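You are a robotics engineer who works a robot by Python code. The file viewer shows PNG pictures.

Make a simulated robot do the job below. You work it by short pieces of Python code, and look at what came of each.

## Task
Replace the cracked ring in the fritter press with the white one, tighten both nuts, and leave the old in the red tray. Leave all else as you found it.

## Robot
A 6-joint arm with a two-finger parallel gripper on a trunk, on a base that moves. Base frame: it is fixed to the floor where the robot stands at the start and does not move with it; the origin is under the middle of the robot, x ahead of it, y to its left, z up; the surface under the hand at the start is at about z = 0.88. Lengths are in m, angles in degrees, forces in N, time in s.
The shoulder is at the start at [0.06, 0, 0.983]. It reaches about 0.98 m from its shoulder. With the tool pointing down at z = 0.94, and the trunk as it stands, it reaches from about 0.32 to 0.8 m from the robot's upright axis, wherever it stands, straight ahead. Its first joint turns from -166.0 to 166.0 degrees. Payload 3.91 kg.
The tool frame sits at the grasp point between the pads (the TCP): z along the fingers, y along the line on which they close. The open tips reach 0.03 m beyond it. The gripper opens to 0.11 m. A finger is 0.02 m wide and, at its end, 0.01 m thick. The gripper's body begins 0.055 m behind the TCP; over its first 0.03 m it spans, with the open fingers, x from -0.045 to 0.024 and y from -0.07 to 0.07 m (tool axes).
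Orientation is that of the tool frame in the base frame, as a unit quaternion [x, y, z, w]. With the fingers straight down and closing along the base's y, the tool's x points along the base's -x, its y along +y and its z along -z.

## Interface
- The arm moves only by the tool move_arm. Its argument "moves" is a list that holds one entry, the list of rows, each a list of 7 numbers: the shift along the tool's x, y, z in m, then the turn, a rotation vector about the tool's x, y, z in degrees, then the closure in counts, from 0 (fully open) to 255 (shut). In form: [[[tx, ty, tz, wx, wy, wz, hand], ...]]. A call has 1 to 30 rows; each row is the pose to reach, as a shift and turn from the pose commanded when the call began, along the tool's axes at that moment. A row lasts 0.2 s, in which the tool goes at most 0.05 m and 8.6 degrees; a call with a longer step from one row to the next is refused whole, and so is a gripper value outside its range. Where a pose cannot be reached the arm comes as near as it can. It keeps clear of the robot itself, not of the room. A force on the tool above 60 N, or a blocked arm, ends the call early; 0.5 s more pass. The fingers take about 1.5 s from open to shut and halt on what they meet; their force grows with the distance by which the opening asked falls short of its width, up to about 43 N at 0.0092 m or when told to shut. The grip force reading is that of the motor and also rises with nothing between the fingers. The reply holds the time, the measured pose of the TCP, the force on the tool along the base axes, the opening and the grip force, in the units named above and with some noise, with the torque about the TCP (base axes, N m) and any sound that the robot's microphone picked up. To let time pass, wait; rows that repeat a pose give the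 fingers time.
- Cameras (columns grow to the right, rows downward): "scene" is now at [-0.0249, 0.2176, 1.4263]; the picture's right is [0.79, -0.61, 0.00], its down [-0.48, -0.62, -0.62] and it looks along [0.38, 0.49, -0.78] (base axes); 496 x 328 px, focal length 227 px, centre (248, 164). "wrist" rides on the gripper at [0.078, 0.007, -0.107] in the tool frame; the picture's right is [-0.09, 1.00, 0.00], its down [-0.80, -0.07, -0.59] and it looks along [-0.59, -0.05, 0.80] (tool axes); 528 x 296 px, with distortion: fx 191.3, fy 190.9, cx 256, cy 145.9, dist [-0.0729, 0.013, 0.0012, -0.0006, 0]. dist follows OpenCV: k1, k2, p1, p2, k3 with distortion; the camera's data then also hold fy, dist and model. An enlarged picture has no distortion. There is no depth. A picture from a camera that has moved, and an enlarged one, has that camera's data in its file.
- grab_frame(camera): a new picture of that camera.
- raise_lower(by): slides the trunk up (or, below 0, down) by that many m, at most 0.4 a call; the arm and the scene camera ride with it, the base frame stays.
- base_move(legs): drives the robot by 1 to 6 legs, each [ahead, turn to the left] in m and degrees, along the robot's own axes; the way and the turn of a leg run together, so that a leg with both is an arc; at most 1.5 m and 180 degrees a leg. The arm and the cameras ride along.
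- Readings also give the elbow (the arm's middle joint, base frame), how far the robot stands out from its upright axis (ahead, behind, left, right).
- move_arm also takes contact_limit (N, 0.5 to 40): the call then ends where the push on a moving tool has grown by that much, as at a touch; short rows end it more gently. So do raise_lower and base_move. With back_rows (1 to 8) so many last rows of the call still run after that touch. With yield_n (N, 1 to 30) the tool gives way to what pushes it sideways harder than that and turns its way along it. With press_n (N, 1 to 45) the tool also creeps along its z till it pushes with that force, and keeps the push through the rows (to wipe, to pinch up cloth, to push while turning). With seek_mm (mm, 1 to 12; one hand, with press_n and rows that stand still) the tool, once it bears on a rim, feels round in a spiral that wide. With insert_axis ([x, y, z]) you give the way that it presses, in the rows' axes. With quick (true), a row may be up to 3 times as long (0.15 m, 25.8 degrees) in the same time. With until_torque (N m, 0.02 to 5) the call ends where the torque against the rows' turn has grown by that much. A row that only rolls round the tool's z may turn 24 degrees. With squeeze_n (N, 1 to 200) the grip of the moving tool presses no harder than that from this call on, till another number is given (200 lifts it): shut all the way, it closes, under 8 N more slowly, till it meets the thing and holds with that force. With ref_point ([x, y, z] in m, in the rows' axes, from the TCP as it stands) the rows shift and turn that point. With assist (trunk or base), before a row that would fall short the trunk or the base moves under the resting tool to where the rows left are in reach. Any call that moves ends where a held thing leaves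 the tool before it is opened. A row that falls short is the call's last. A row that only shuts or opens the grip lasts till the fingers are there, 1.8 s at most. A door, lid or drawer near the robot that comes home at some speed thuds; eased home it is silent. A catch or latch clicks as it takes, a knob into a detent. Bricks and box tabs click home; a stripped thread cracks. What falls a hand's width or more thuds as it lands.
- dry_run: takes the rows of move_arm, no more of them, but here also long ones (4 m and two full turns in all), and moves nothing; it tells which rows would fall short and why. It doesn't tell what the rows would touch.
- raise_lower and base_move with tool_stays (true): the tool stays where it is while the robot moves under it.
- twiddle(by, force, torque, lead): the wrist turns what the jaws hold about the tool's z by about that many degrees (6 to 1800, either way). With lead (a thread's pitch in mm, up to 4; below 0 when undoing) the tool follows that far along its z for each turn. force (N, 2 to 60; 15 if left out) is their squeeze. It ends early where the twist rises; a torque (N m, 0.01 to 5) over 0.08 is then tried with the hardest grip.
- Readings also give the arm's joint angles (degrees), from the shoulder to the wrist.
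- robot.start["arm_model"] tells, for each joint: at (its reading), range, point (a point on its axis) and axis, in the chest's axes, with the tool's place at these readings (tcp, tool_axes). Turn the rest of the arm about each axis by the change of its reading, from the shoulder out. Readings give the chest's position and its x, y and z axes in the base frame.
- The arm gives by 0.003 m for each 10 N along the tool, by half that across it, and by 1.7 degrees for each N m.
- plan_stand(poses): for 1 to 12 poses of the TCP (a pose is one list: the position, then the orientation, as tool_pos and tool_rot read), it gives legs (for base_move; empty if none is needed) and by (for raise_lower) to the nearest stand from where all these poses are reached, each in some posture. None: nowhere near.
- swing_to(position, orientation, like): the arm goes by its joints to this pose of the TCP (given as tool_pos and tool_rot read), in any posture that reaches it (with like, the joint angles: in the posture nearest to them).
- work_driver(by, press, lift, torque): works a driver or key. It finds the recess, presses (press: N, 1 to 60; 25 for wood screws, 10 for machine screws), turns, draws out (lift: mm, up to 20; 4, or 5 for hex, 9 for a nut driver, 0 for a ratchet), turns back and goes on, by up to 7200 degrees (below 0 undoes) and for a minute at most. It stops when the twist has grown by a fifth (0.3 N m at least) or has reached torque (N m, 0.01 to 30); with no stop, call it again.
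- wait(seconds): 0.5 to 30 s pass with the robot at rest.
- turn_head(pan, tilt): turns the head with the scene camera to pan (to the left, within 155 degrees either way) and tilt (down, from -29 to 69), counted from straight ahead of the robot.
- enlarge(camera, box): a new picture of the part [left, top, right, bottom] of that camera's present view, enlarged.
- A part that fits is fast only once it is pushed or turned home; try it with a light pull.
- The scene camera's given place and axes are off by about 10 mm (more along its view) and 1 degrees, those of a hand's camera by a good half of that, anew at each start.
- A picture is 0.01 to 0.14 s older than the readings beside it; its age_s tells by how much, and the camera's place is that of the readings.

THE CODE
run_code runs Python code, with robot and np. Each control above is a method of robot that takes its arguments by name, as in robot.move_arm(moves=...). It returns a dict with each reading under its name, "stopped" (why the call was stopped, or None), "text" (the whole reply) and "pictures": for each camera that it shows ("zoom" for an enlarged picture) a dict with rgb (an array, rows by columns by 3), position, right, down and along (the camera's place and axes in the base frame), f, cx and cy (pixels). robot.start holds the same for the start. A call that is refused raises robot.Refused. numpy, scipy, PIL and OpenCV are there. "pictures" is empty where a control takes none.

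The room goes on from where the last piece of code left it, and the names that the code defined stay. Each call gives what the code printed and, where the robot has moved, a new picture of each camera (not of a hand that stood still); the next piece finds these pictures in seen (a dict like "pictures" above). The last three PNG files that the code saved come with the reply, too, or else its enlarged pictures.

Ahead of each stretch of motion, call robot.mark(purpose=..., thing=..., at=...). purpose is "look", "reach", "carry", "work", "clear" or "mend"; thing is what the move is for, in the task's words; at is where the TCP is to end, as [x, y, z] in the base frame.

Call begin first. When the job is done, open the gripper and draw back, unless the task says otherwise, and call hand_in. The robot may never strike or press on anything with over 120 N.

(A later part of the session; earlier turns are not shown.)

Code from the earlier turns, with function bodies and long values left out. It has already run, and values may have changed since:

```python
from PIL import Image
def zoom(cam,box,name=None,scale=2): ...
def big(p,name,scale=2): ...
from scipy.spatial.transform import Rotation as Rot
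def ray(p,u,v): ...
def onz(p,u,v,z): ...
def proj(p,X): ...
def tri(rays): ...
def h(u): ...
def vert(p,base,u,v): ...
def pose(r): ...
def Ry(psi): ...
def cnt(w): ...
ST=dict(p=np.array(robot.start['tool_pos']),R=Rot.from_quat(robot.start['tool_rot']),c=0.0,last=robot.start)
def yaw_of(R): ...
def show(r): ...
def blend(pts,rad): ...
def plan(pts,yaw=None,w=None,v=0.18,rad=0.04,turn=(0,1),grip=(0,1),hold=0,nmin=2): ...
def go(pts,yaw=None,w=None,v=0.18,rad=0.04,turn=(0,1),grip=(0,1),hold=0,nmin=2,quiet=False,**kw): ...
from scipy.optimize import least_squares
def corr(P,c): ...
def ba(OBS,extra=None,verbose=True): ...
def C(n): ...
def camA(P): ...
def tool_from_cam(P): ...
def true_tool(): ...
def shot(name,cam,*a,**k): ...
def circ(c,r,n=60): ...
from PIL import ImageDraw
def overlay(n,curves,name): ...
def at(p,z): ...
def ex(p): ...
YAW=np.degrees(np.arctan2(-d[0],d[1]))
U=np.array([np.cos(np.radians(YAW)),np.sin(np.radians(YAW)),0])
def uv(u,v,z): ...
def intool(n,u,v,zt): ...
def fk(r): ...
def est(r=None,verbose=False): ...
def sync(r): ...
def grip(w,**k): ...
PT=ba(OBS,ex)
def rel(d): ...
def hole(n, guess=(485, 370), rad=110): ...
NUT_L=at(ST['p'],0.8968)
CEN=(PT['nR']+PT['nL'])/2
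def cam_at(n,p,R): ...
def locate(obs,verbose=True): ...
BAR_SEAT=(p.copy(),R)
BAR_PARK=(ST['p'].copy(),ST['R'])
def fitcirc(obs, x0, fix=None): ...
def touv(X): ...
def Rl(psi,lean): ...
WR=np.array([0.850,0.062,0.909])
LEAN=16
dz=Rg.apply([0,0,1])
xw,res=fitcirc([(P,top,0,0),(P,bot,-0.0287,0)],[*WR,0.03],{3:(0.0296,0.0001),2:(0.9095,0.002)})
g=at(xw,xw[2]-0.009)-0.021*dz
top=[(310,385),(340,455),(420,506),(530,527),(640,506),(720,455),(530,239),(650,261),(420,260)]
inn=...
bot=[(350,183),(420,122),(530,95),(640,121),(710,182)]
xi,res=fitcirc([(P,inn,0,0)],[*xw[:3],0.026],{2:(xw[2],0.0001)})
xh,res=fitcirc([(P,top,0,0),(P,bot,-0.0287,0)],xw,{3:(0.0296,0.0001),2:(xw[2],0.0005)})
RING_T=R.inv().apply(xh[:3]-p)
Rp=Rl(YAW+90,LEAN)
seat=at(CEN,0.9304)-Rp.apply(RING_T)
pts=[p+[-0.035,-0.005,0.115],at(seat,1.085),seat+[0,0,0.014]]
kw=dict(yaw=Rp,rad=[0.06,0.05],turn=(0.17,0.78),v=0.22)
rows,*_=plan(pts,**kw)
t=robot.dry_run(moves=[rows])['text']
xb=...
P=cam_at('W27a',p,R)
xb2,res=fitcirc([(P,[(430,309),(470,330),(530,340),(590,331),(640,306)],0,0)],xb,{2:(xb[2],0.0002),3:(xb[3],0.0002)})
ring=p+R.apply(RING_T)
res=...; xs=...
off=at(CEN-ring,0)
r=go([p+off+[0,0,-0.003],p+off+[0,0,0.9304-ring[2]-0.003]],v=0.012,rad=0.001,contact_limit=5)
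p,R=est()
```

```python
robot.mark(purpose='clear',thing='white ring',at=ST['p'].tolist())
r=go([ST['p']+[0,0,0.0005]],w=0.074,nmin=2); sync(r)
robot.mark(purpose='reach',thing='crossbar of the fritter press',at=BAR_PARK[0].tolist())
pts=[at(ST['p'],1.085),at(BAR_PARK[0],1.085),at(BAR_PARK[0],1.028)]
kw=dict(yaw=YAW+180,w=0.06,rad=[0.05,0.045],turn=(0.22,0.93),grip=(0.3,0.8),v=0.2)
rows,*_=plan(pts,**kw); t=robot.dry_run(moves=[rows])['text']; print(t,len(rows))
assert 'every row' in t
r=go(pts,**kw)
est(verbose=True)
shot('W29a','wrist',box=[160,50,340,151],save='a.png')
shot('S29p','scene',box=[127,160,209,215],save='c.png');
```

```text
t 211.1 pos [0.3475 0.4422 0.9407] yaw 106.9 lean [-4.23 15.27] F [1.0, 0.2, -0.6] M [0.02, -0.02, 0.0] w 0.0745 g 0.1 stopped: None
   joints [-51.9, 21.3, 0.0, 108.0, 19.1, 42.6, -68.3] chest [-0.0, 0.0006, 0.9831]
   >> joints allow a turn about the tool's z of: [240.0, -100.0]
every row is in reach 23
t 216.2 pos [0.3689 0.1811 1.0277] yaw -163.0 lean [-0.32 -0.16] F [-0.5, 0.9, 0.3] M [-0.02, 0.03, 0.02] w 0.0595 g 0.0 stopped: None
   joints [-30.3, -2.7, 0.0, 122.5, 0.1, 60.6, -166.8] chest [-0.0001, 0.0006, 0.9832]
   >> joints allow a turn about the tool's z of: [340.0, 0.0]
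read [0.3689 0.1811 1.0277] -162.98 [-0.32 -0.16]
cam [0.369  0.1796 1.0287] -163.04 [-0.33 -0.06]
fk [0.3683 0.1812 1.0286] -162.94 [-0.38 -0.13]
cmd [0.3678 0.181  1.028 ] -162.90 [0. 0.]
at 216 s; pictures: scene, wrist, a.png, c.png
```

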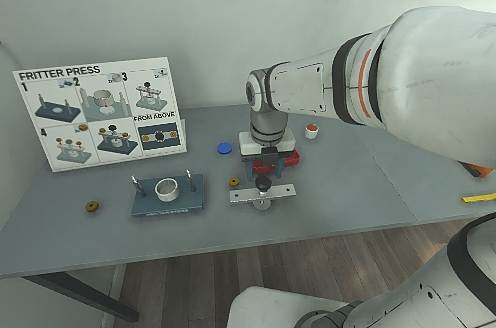

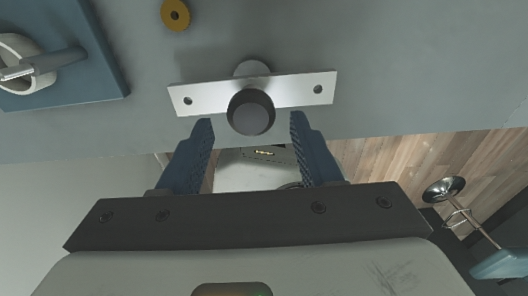

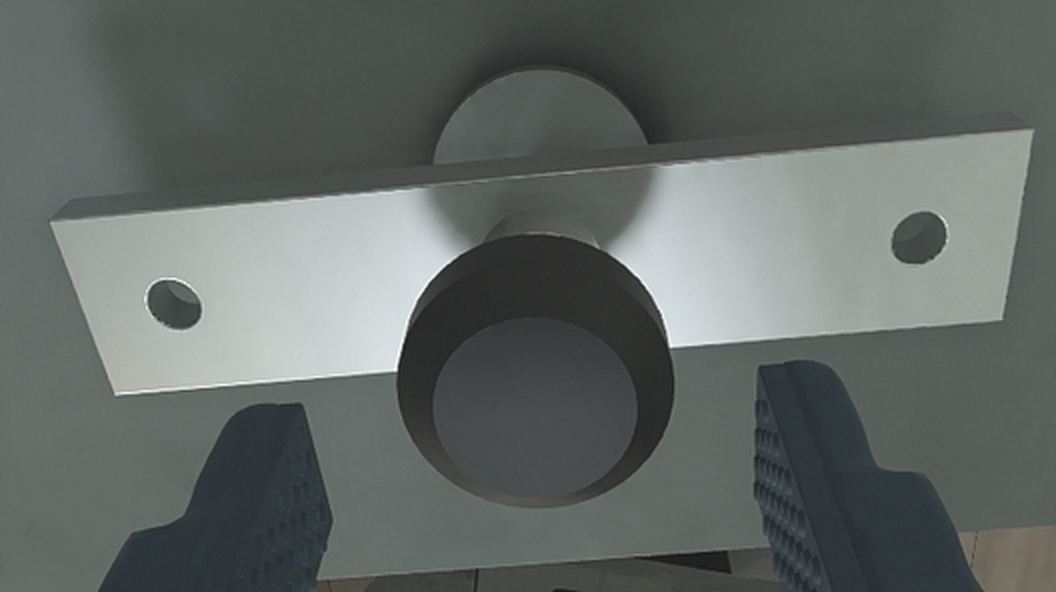

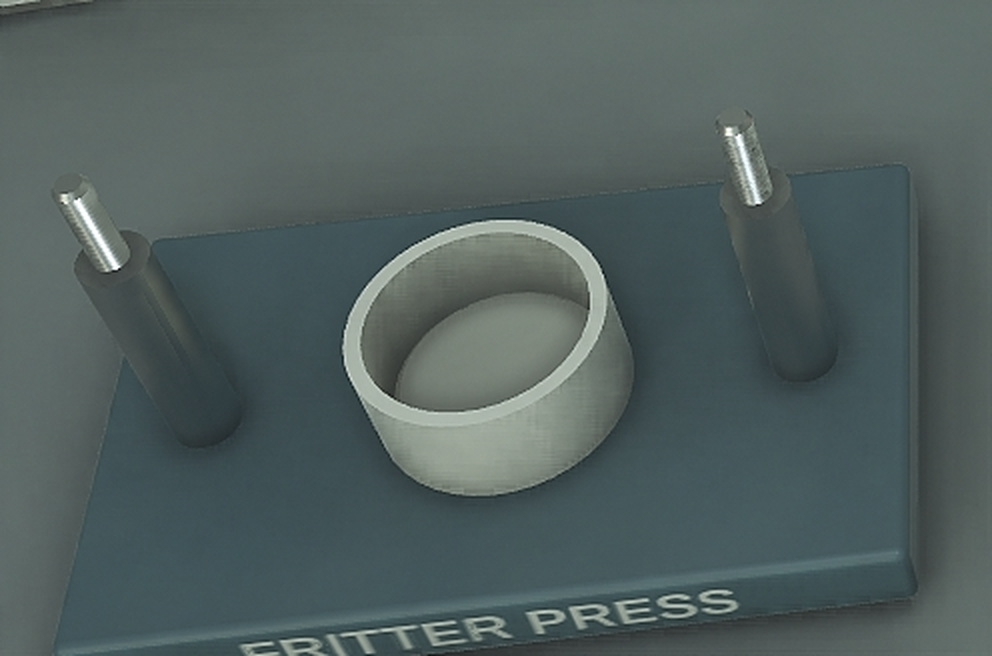

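```python
B0=(PT['btFR']+PT['btFL']+PT['btBR']+PT['btBL'])/4
BM={k:PT[k]-B0 for k in ('btFR','btFL','btBR','btBL','knob')}
BM['hL']=at(PT['nL']-CEN,0); BM['hR']=at(PT['nR']-CEN,0)
def fitbar(obs,x0,tilt=0.002):
    def f(x):
        Rb=Rot.from_rotvec(x[3:]); res=[]
        for P,k,u,v in obs: res+=list((proj(P,x[:3]+Rb.apply(BM[k]))[0]-[h(u),h(v)])*2/1.2)
        return np.r_[res,x[3:5]/tilt]
    s=least_squares(f,np.r_[x0,0,0,0],x_scale=0.001); print('bar',s.x[:3],np.degrees(s.x[3:]).round(2),s.fun.round(1)); return s.x[:3],Rot.from_rotvec(s.x[3:])
P=cam_at('W19a',*BAR_SEAT)
b,Rb=fitbar([(P,'btBL',86,206),(P,'btFL',155,355),(P,'btBR',996,129),(P,'btFR',956,294),(P,'hL',203,278),(P,'hR',884,225)],B0); print(B0)
p,R=est(); P=cam_at('W29a',p,R)
b,Rb=fitbar([(P,'btBL',50,221),(P,'btFL',116,396),(P,'btBR',1034,128),(P,'btFR',1002,320),(P,'hL',174,304),(P,'hR',920,237)],at(p,0.933))
k=b+Rb.apply(BM['knob']); print(k,onz(P,h(535),h(410),k[2]),p)
assert np.linalg.norm((k-p)[:2])<0.005
ST['p'],ST['R']=p,R
r=go([at(k,k[2]-0.006)],yaw=YAW+180,w=0.054,v=0.08)
assert not r['stopped']
r=grip(0.0)
assert r['width']>0.038
shot('W30a','wrist',box=[130,60,370,195],save='b.png')
robot.mark(purpose='carry',thing='crossbar of the fritter press',at=at(CEN,1.024).tolist())
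r=go([at(ST['p'],1.125),at(CEN,1.125),at(CEN,1.058)],rad=[0.09,0.03],v=0.18)
est(verbose=True)
shot('W31a','wrist',box=[130,60,370,195],save='a.png')
shot('S31f','scene',box=[115,140,210,203],save='c.png');
```

```text
bar [0.3457 0.4467 0.9762] [-0.01 -0.    0.21] [-0.4  0.2 -0.6 -0.4 -0.4  0.3  0.6  0.2  1.1  0.2 -0.1 -0.5 -0.1 -0. ]
[0.3462 0.4461 0.9758]
bar [0.369  0.181  0.9337] [-0.   -0.    0.16] [-0.5 -0.2 -0.4 -0.2 -0.2  0.2  1.  -0.7  1.   0.3 -0.8  0.6 -0.  -0. ]
[0.3688 0.1812 0.9879] [0.3688 0.1809 0.9879] [0.3687 0.1806 1.0283]
t 217.7 pos [0.3685 0.1806 0.9819] yaw -163.0 lean [-0.1  -0.13] F [1.0, 0.1, -1.1] M [0.0, -0.02, -0.02] w 0.0534 g 0.0 stopped: None
   joints [-30.6, 0.6, 0.0, 127.2, -0.1, 52.3, -166.4] chest [-0.0001, 0.0005, 0.9832]
   >> joints allow a turn about the tool's z of: [340.0, 0.0]
t 218.7 pos [0.3687 0.1804 0.9819] yaw -163.0 lean [-0.11 -0.02] F [-0.1, -0.4, 0.2] M [0.02, 0.04, -0.01] w 0.0413 g 43.0 stopped: None
   joints [-30.5, 0.6, 0.0, 127.2, 0.0, 52.3, -166.5] chest [-0.0001, 0.0005, 0.9832]
   >> mean force: [0.34, -0.53, 0.26]
   >> joints allow a turn about the tool's z of: [340.0, 0.0]
t 222.8 pos [0.3428 0.4453 1.0557] yaw -163.0 lean [-0.1  -0.13] F [-0.6, 1.1, -2.0] M [0.01, 0.0, 0.0] w 0.0413 g 42.7 stopped: None
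   joints [-57.6, 19.2, 0.0, 90.3, 0.0, 70.6, -139.4] chest [0.0001, 0.0007, 0.9831]
   >> joints allow a turn about the tool's z of: [310.0, -30.0]
read [0.3428 0.4453 1.0557] -162.98 [-0.1  -0.13]
cam [0.3425 0.4455 1.0554] -163.03 [-0.01 -0.08]
fk [0.3432 0.4468 1.0558] -162.99 [-0.05 -0.08]
cmd [0.3462 0.4461 1.058 ] -162.90 [0. 0.]
at 223 s; pictures: scene, wrist, b.png, a.png, c.png
```

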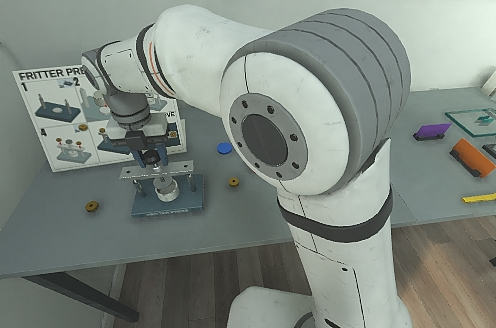

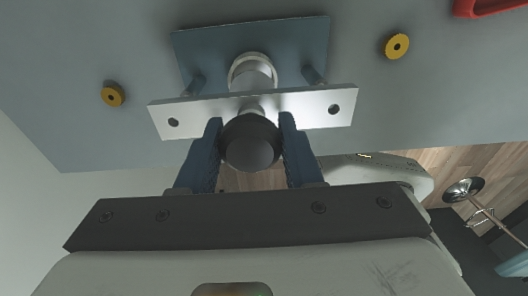

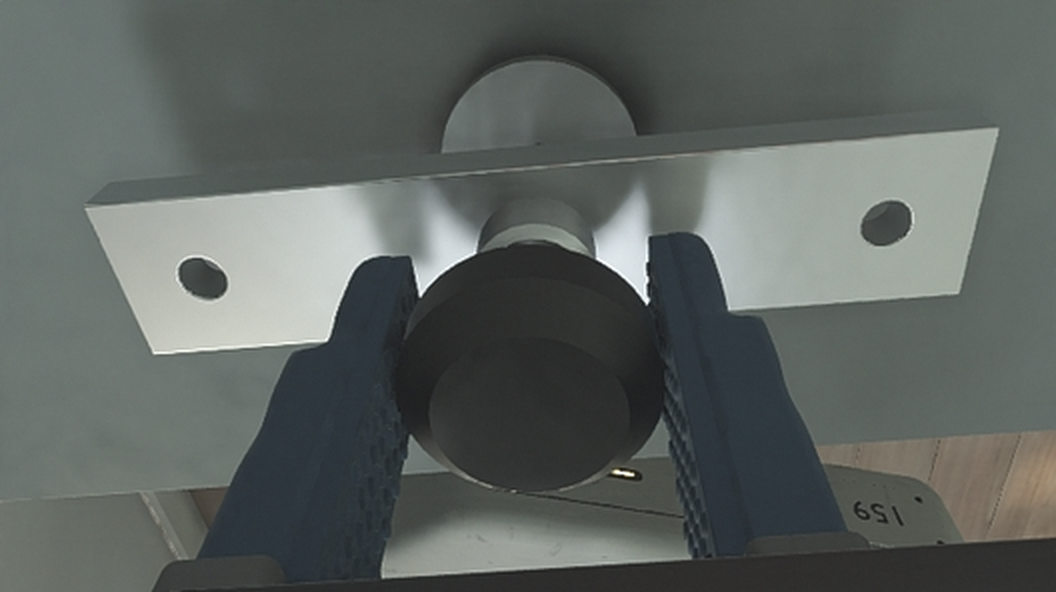

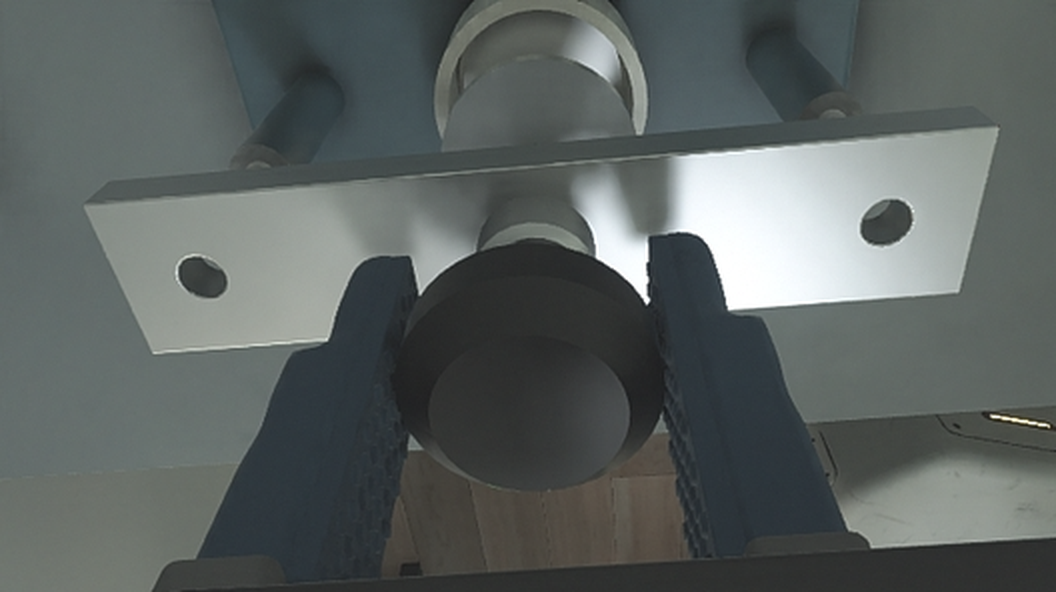

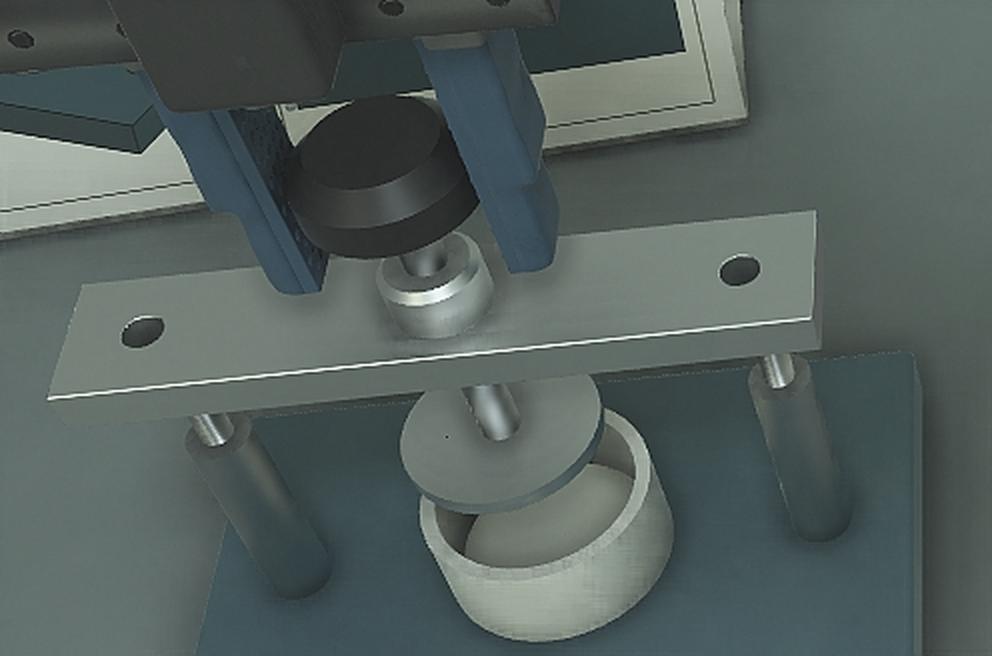

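```python
p31,R31=est()
Pw=cam_at('W31a',p31,R31)
bw,Rbw=fitbar([(Pw,'btBL',84,204),(Pw,'btFL',153,354),(Pw,'btBR',999,126),(Pw,'btFR',960,292),(Pw,'hL',201.5,276),(Pw,'hR',887,222)],at(p31,1.008),tilt=0.01)
def sc(n,pts,z):
    P=C(n); Q=np.array([onz(P,h(u),h(v),z) for u,v in pts]); d=Q[0]-Q[1]; return touv(Q.mean(0)),np.degrees(np.arctan2(-d[0],d[1]))
print('scene19',sc('S19f',[(147.5,319),(743.5,260)],1.0572-0.0476))
print('scene31',sc('S31f',[(142.5,331),(740,269.5)],bw[2]),'wrist31',touv(bw))
print('studs',sc('S17f',[(180.5,368.5),(762,311)],0.9905))
shot('W31b','wrist',box=[165,45,345,110],save='a.png')
def ov(P,curves,name):
    im=Image.fromarray(P['rgb']); im=im.resize((im.width*2,im.height*2),Image.LANCZOS); d=ImageDraw.Draw(im)
    for c in curves:
        for u,v in proj(P,c)*2+0.5: d.ellipse([u-.7,v-.7,u+.7,v+.7],fill=(255,0,255))
    im.save(name)
xr,res=fitcirc([(C('S29p'),[(342,350),(376,277),(438,232),(510,219),(578,245),(607,302),(576,367),(518,410),(443,427),(373,405)],0,0)],[*CEN[:2],0.93,0.03],{2:(0.9304,0.0001)}); print(xr,res)
ov(cam_at('W31b',p31,R31),[circ(at(PT[k],0.9647),0.008,30) for k in ('studL','studR')]+[circ(xr[:3],0.0295),circ(xr[:3],0.0254)],'b.png')
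```

```text
bar [0.3433 0.4456 1.0087] [-0.27  0.07 -0.02] [-0.6 -0.  -0.4 -0.4  0.2 -0.1 -0.1  0.2  1.2  0.5 -0.2 -0.1 -0.5  0.1]
scene19 (array([0.0002, 0.0006, 1.0096]), np.float64(17.089636494967845))
scene31 (array([-0.0024,  0.0014,  1.0087]), np.float64(17.37151476521397)) wrist31 [-0.0029  0.0004  1.0087]
studs (array([ 0.0003, -0.0001,  0.9905]), np.float64(16.91735297388911))
[0.3453 0.4466 0.9304 0.0295] [ 0.6 -1.2  0.8  0.6 -1.2  0.9 -0.5  0.   0.3 -0.3  0. ]
at 223 s; pictures: a.png, b.png
```

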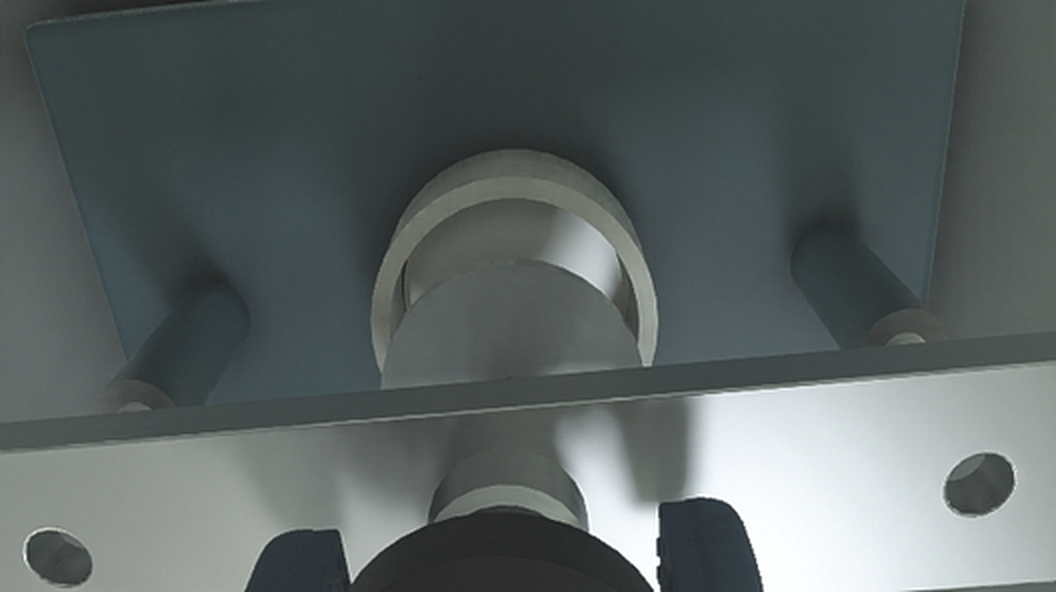

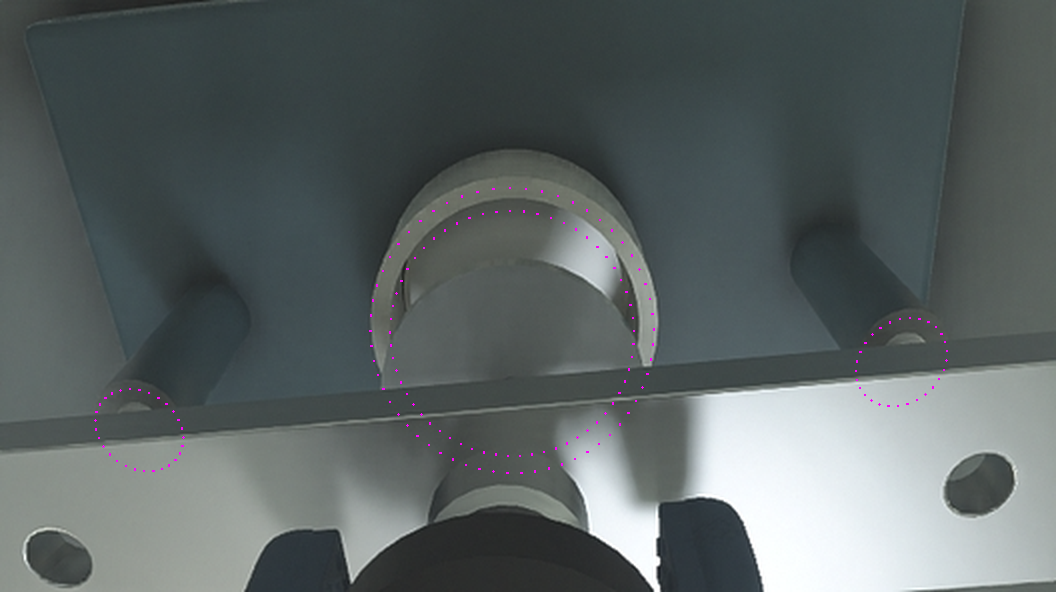

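```python
ST['p']=uv(-0.0036,0.0007,1.0565); ST['R']=R31
r=go([uv(0,0,1.0515)],yaw=Rot.from_euler('z',-0.1,degrees=True)*Rot.from_rotvec(-0.7*Rbw.as_rotvec())*R31,v=0.03)
p32,R32=est(verbose=True)
shot('W32b','wrist',box=[150,45,360,135],save='a.png')
shot('S32f','scene',box=[115,140,210,203],save='c.png')
ov(cam_at('W32b',p32,R32),[circ(at(PT[k],0.9647),0.008,30) for k in ('studL','studR')]+[circ(at(PT[k],0.9019),0.008,30) for k in ('studL','studR')]+[circ(xr[:3],0.0295),circ(xr[:3],0.0254)],'b.png')
```

```text
t 223.7 pos [0.3479 0.4464 1.0514] yaw -163.0 lean [-0.1  -0.13] F [0.0, 0.1, -2.3] M [-0.01, -0.01, 0.03] w 0.0413 g 42.5 stopped: None
   joints [-57.1, 19.8, 0.0, 90.1, 0.0, 70.2, -139.9] chest [-0.0, 0.0007, 0.9831]
   >> joints allow a turn about the tool's z of: [310.0, -30.0]
read [0.3479 0.4464 1.0514] -162.98 [-0.1  -0.13]
cam [0.3479 0.4473 1.0504] -162.97 [-0.01  0.  ]
fk [0.3487 0.447  1.0515] -162.99 [-0.05 -0.08]
cmd [0.3462 0.4461 1.0515] -163.09 [-0.    0.09]
at 224 s; pictures: scene, wrist, a.png, c.png, b.png
```

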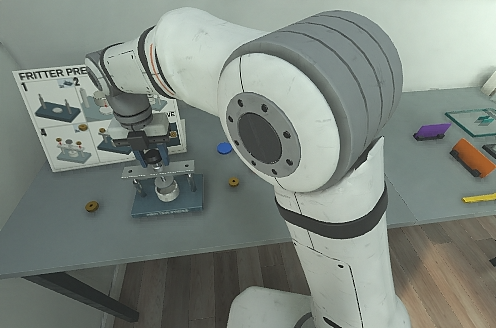

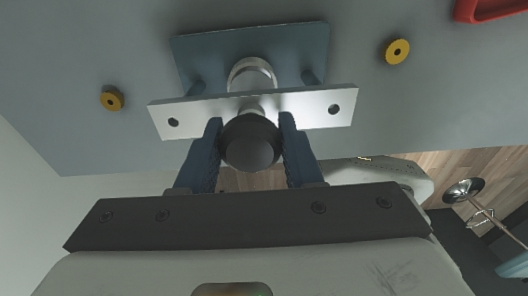

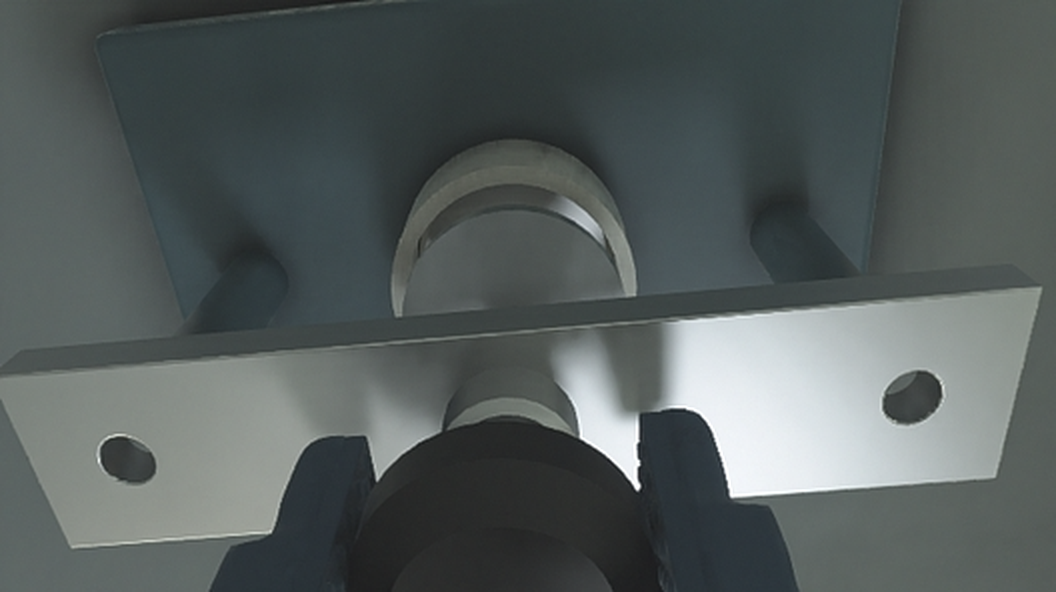

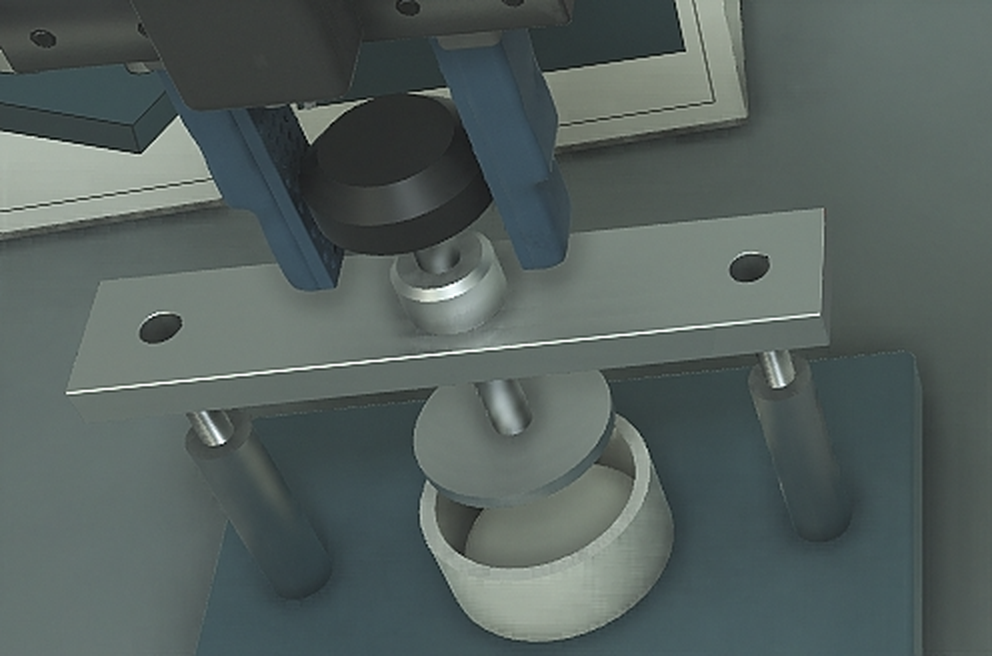

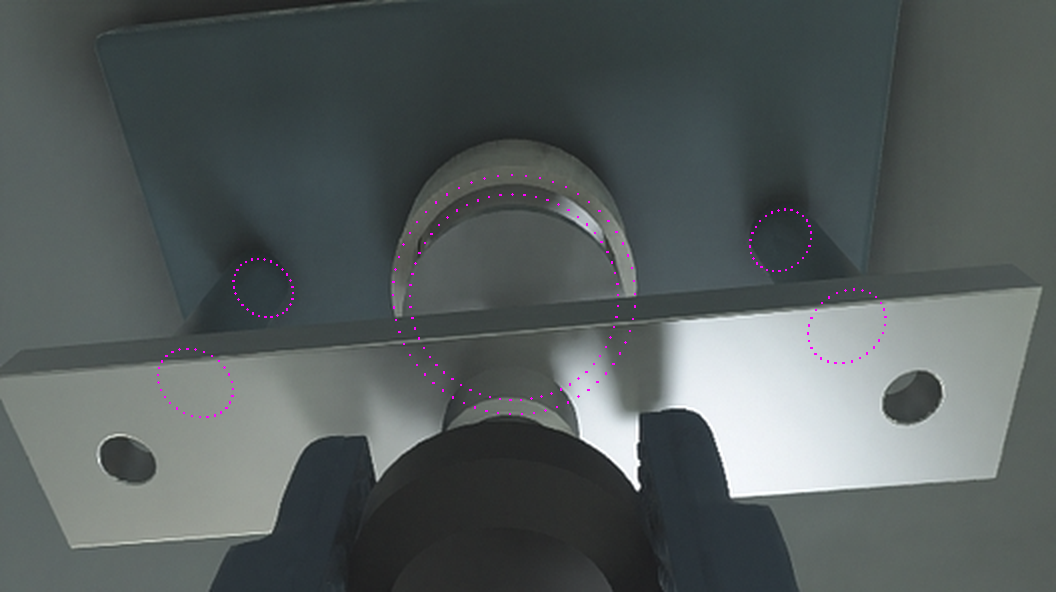

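```python
for z in (1.003,1.004,1.005): print('scene32',sc('S32f',[(160.5,327),(749,267)],z))
print('scene seated',sc('S17f',[(201,404),(770.5,346)],0.9758))
print(touv(p32),touv(p31),touv(np.array([0.347,0.4465,1.0572])),touv(BAR_SEAT[0]))
cv=[circ(at(PT[k],0.9647),0.008,30) for k in ('studL','studR')]+[circ(at(PT[k],0.9019),0.008,30) for k in ('studL','studR')]+[circ(at(CEN,.9304),0.0295),circ(at(CEN,.9304),0.0254)]
ov(cam_at('W19a',np.array([0.347,0.4465,1.0572]),BAR_SEAT[1]),cv,'a.png')
ov(cam_at('W18a',*BAR_SEAT),cv,'b.png')
shot('W32a','wrist',box=[130,60,370,195])
ov(cam_at('W32a',p32,R32),cv,'c.png')
```

```text
scene32 (array([0.0036, 0.0007, 1.003 ]), np.float64(17.300286863491447))
scene32 (array([0.0026, 0.0003, 1.004 ]), np.float64(17.300286863491444))
scene32 (array([ 0.0017, -0.0001,  1.005 ]), np.float64(17.30028686349148))
scene seated (array([0.0011, 0.0005, 0.9758]), np.float64(17.040211726055947))
[0.0021 0.0002 1.0511] [-0.0033  0.0008  1.0556] [0.0009 0.0002 1.0572] [0.0002 0.0007 1.0238]
at 224 s; pictures: a.png, b.png, c.png
```

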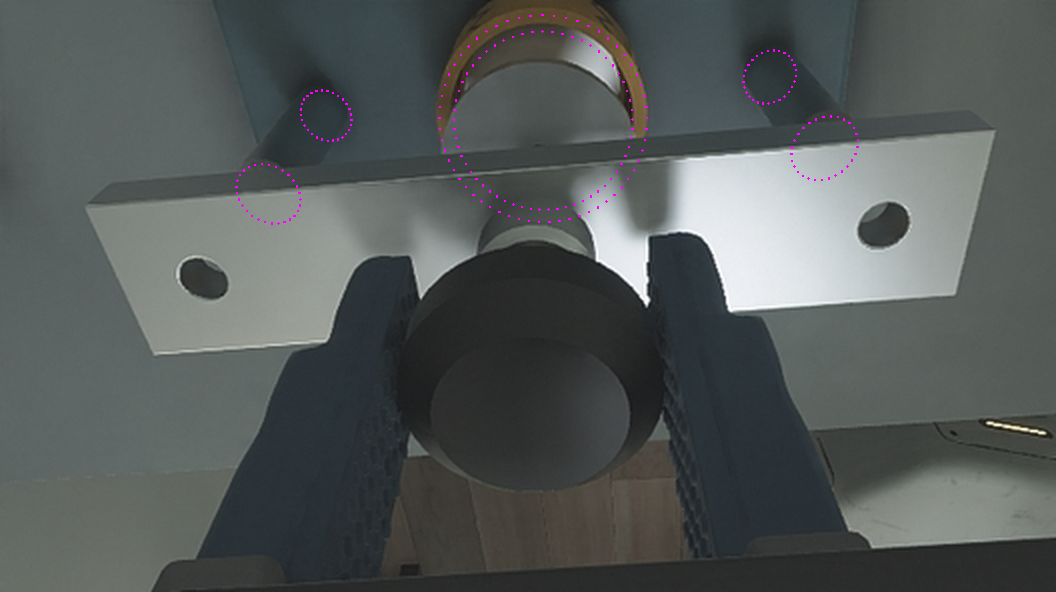

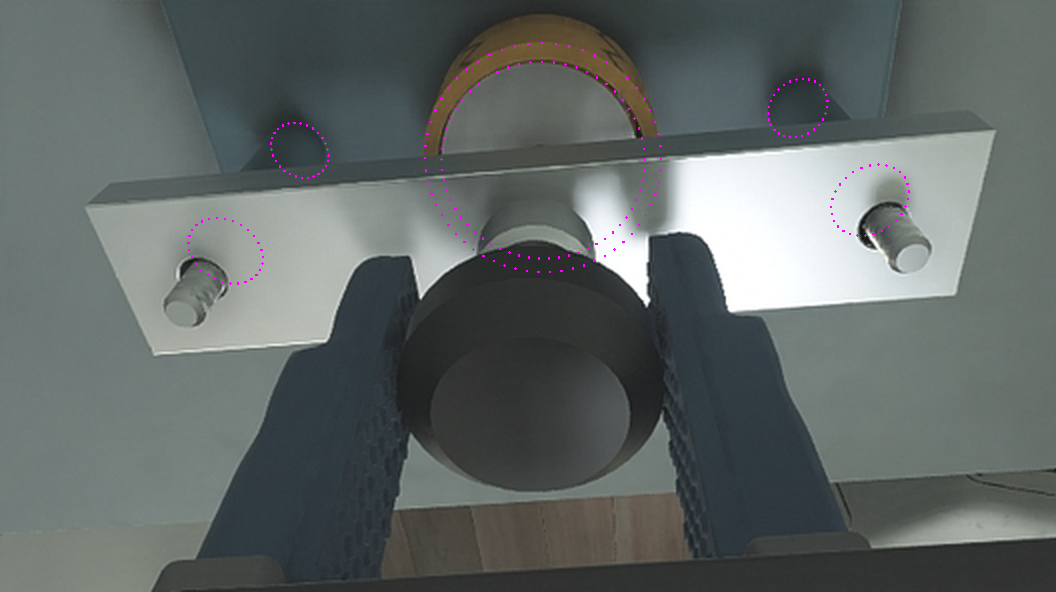

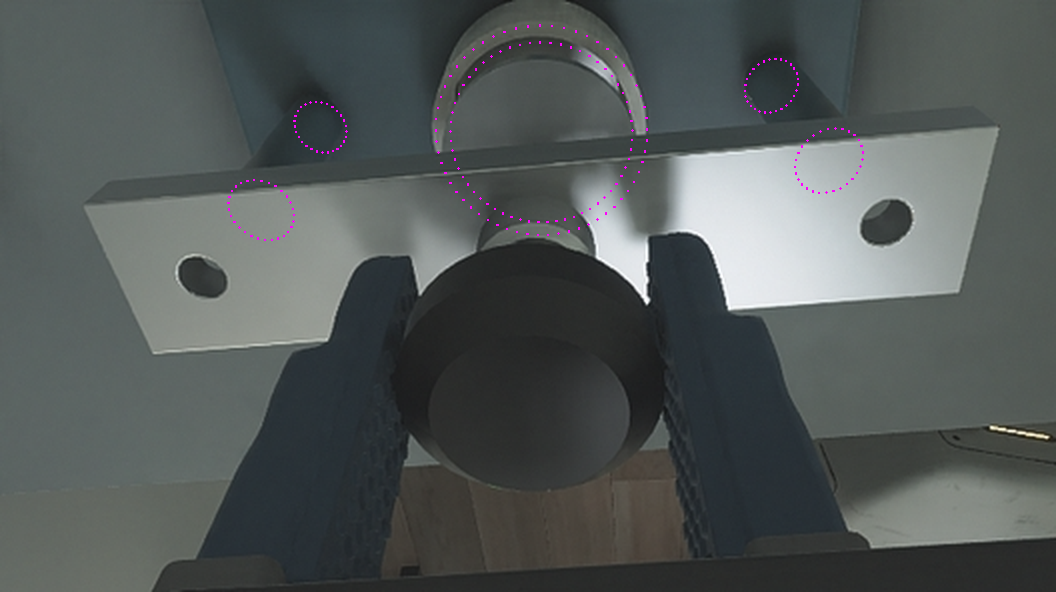

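```python
r=go([ST['p']-0.0003*U+[0,0,-0.0315]],v=0.02,contact_limit=7)
est(verbose=True)
shot('W33a','wrist',box=[130,60,370,195],save='a.png')
shot('S33f','scene',box=[115,140,210,203],save='c.png');
```

```text
t 226.4 pos [0.3485 0.4475 1.0226] yaw -163.0 lean [0.19 0.26] F [0.5, -0.9, 1.9] M [0.27, 0.08, -0.02] w 0.0413 g 42.3 stopped: None
   joints [-57.3, 20.7, 0.0, 93.4, 0.0, 65.5, -139.7] chest [-0.0001, 0.0005, 0.9832]
   >> joints allow a turn about the tool's z of: [310.0, -30.0]
read [0.3485 0.4475 1.0226] -162.98 [0.19 0.26]
cam [0.3473 0.4466 1.0225] -162.92 [0.26 0.37]
fk [0.347  0.4477 1.0226] -162.99 [0.22 0.34]
cmd [0.3459 0.446  1.02  ] -163.09 [-0.    0.09]
at 226 s; pictures: scene, wrist, a.png, c.png
```

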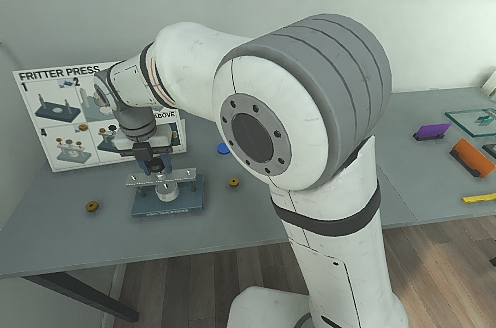

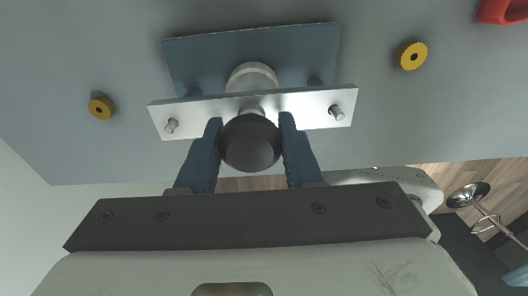

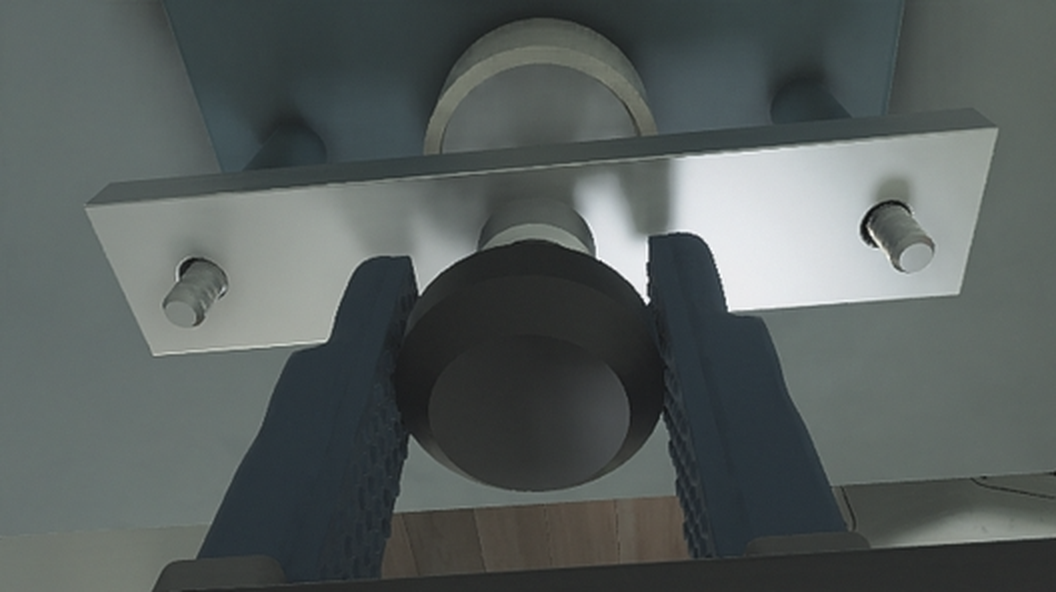

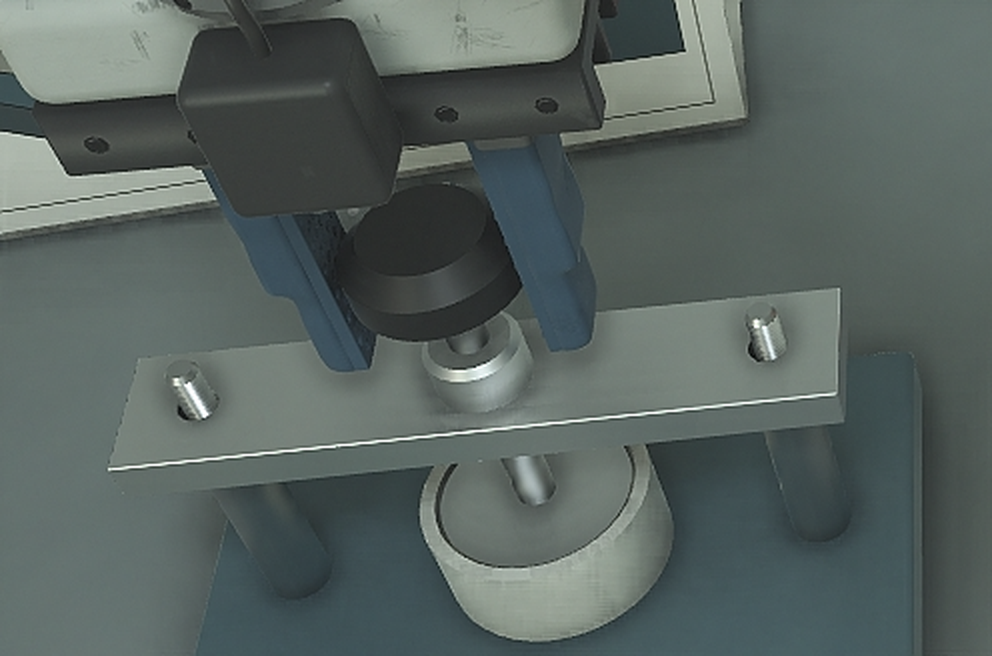

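```python
robot.mark(purpose='clear',thing='crossbar of the fritter press',at=at(ST['p'],1.022).tolist())
r=go([ST['p']+[0,0,0.001]],w=0.058,nmin=2)
robot.mark(purpose='reach',thing='left nut',at=at(NUT_L,0.914).tolist())
r=go([at(ST['p'],1.105),at(NUT_L,1.09),at(NUT_L,0.94)],yaw=YAW+180,w=0.046,rad=[0.035,0.08],grip=(0.4,0.8),v=0.2)
est(verbose=True)
shot('W34a','wrist',box=[190,80,320,153],save='a.png')
shot('S34f','scene',at(NUT_L,0.9),half=41,save='c.png');
```

```text
t 227.8 pos [0.349  0.4479 1.0199] yaw -163.0 lean [0.19 0.26] F [0.4, 1.1, -0.5] M [0.01, -0.02, 0.01] w 0.0572 g 0.1 stopped: None
   joints [-57.2, 20.8, 0.0, 93.5, 0.0, 65.2, -139.8] chest [-0.0, 0.0006, 0.9831]
   >> joints allow a turn about the tool's z of: [310.0, -30.0]
t 231.3 pos [0.2769 0.6447 0.9393] yaw -162.8 lean [0.21 0.15] F [0.0, 0.1, -0.6] M [0.0, 0.02, 0.0] w 0.0455 g 0.1 stopped: None
   joints [-71.5, 47.0, 0.0, 61.9, -0.2, 71.0, -125.8] chest [-0.0001, 0.0006, 0.9832]
   >> joints allow a turn about the tool's z of: [290.0, -40.0]
read [0.2769 0.6447 0.9393] -162.75 [0.21 0.15]
cam [0.2758 0.6452 0.939 ] -162.63 [0.22 0.09]
fk [0.2766 0.6462 0.9395] -162.63 [0.21 0.04]
cmd [0.2736 0.6438 0.94  ] -162.90 [0. 0.]
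at 231 s; pictures: scene, wrist, a.png, c.png
```

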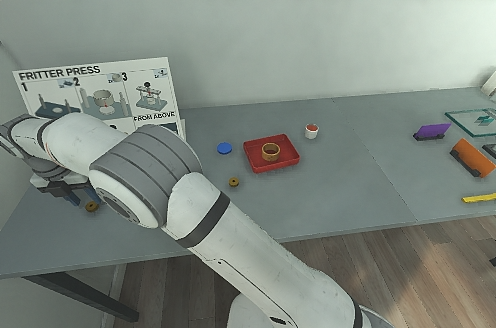

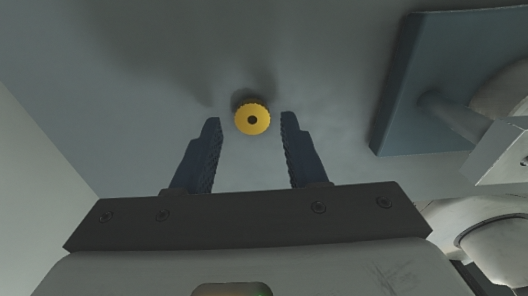

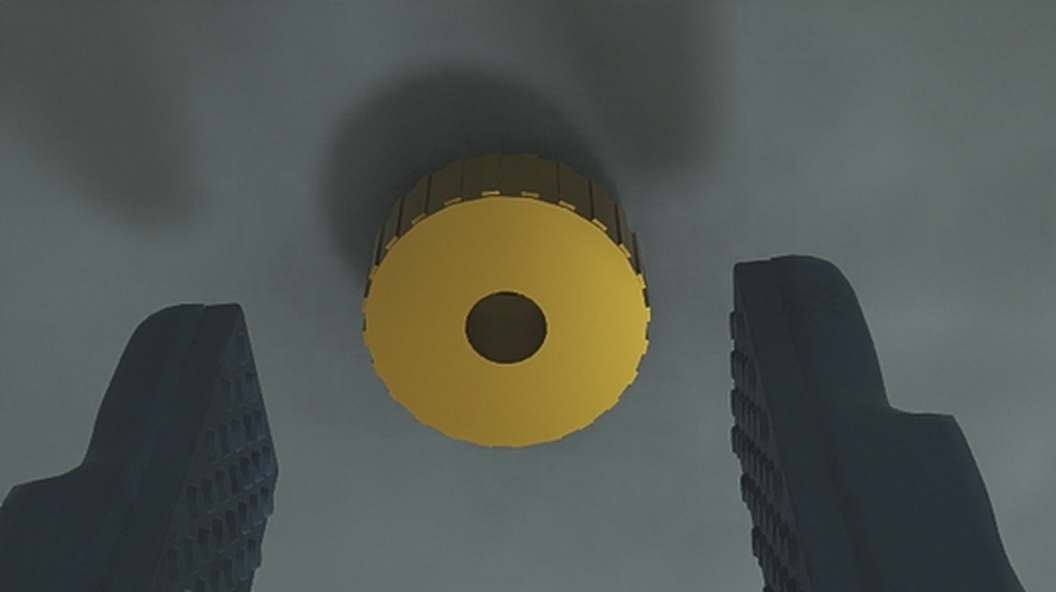

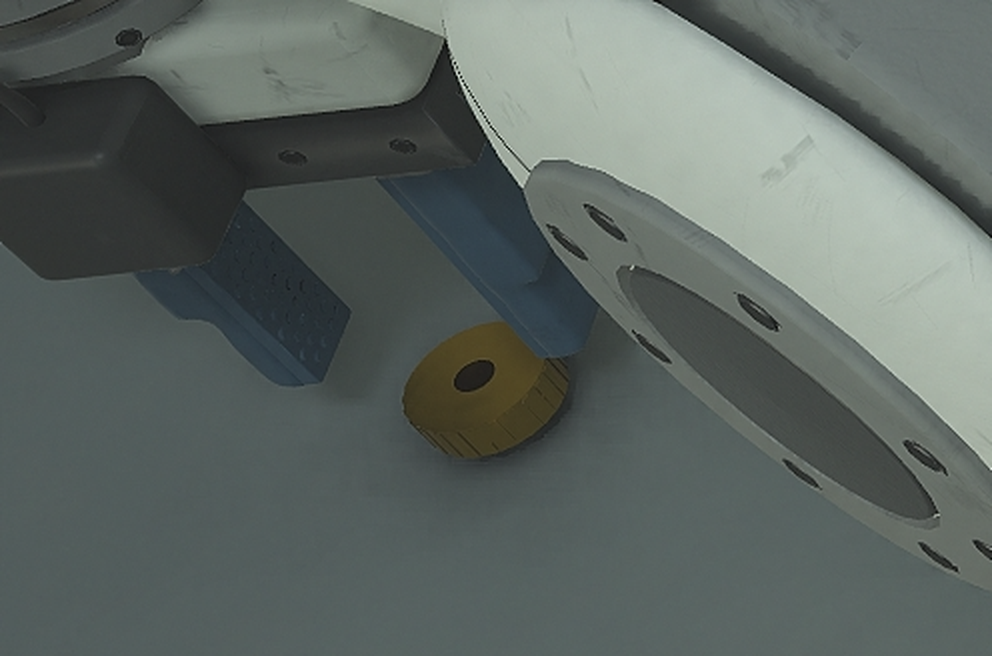

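```python
o=intool('W34a',506,327,0.043); print(o)
p,R=est(); ST['p'],ST['R']=p,R
r=go([rel([o[0],o[1],0.043-0.0178])],yaw=YAW+180,w=0.040,v=0.05)
assert not r['stopped']
p,R=est(verbose=True)
shot('W35a','wrist',box=[200,95,310,157],save='a.png')
u_,v_,ax=hole('W35a'); off=intool('W35a',u_,v_,0.0178); print(u_,v_,ax,off)
shot('S35f','scene',at(NUT_L,0.9),half=41,save='c.png');
```

```text
[-0.002   0.0006  0.043 ]
t 232.6 pos [0.2742 0.6432 0.9149] yaw -163.1 lean [0.23 0.03] F [0.1, -0.7, 0.1] M [-0.01, 0.01, -0.01] w 0.0391 g 0.1 stopped: None
   joints [-71.7, 47.6, 0.0, 64.6, -0.2, 67.7, -125.1] chest [-0.0, 0.0006, 0.9831]
   >> joints allow a turn about the tool's z of: [290.0, -40.0]
read [0.2742 0.6432 0.9149] -163.09 [0.23 0.03]
cam [0.2741 0.6429 0.9159] -163.17 [0.23 0.1 ]
fk [0.2735 0.6442 0.9154] -163.12 [0.21 0.04]
cmd [0.2748 0.6442 0.9141] -162.90 [0. 0.]
478.2682876586914 352.91344451904297 [ 94.2635 111.6899] [ 0.0017 -0.0005  0.0178]
at 233 s; pictures: scene, wrist, a.png, c.png
```

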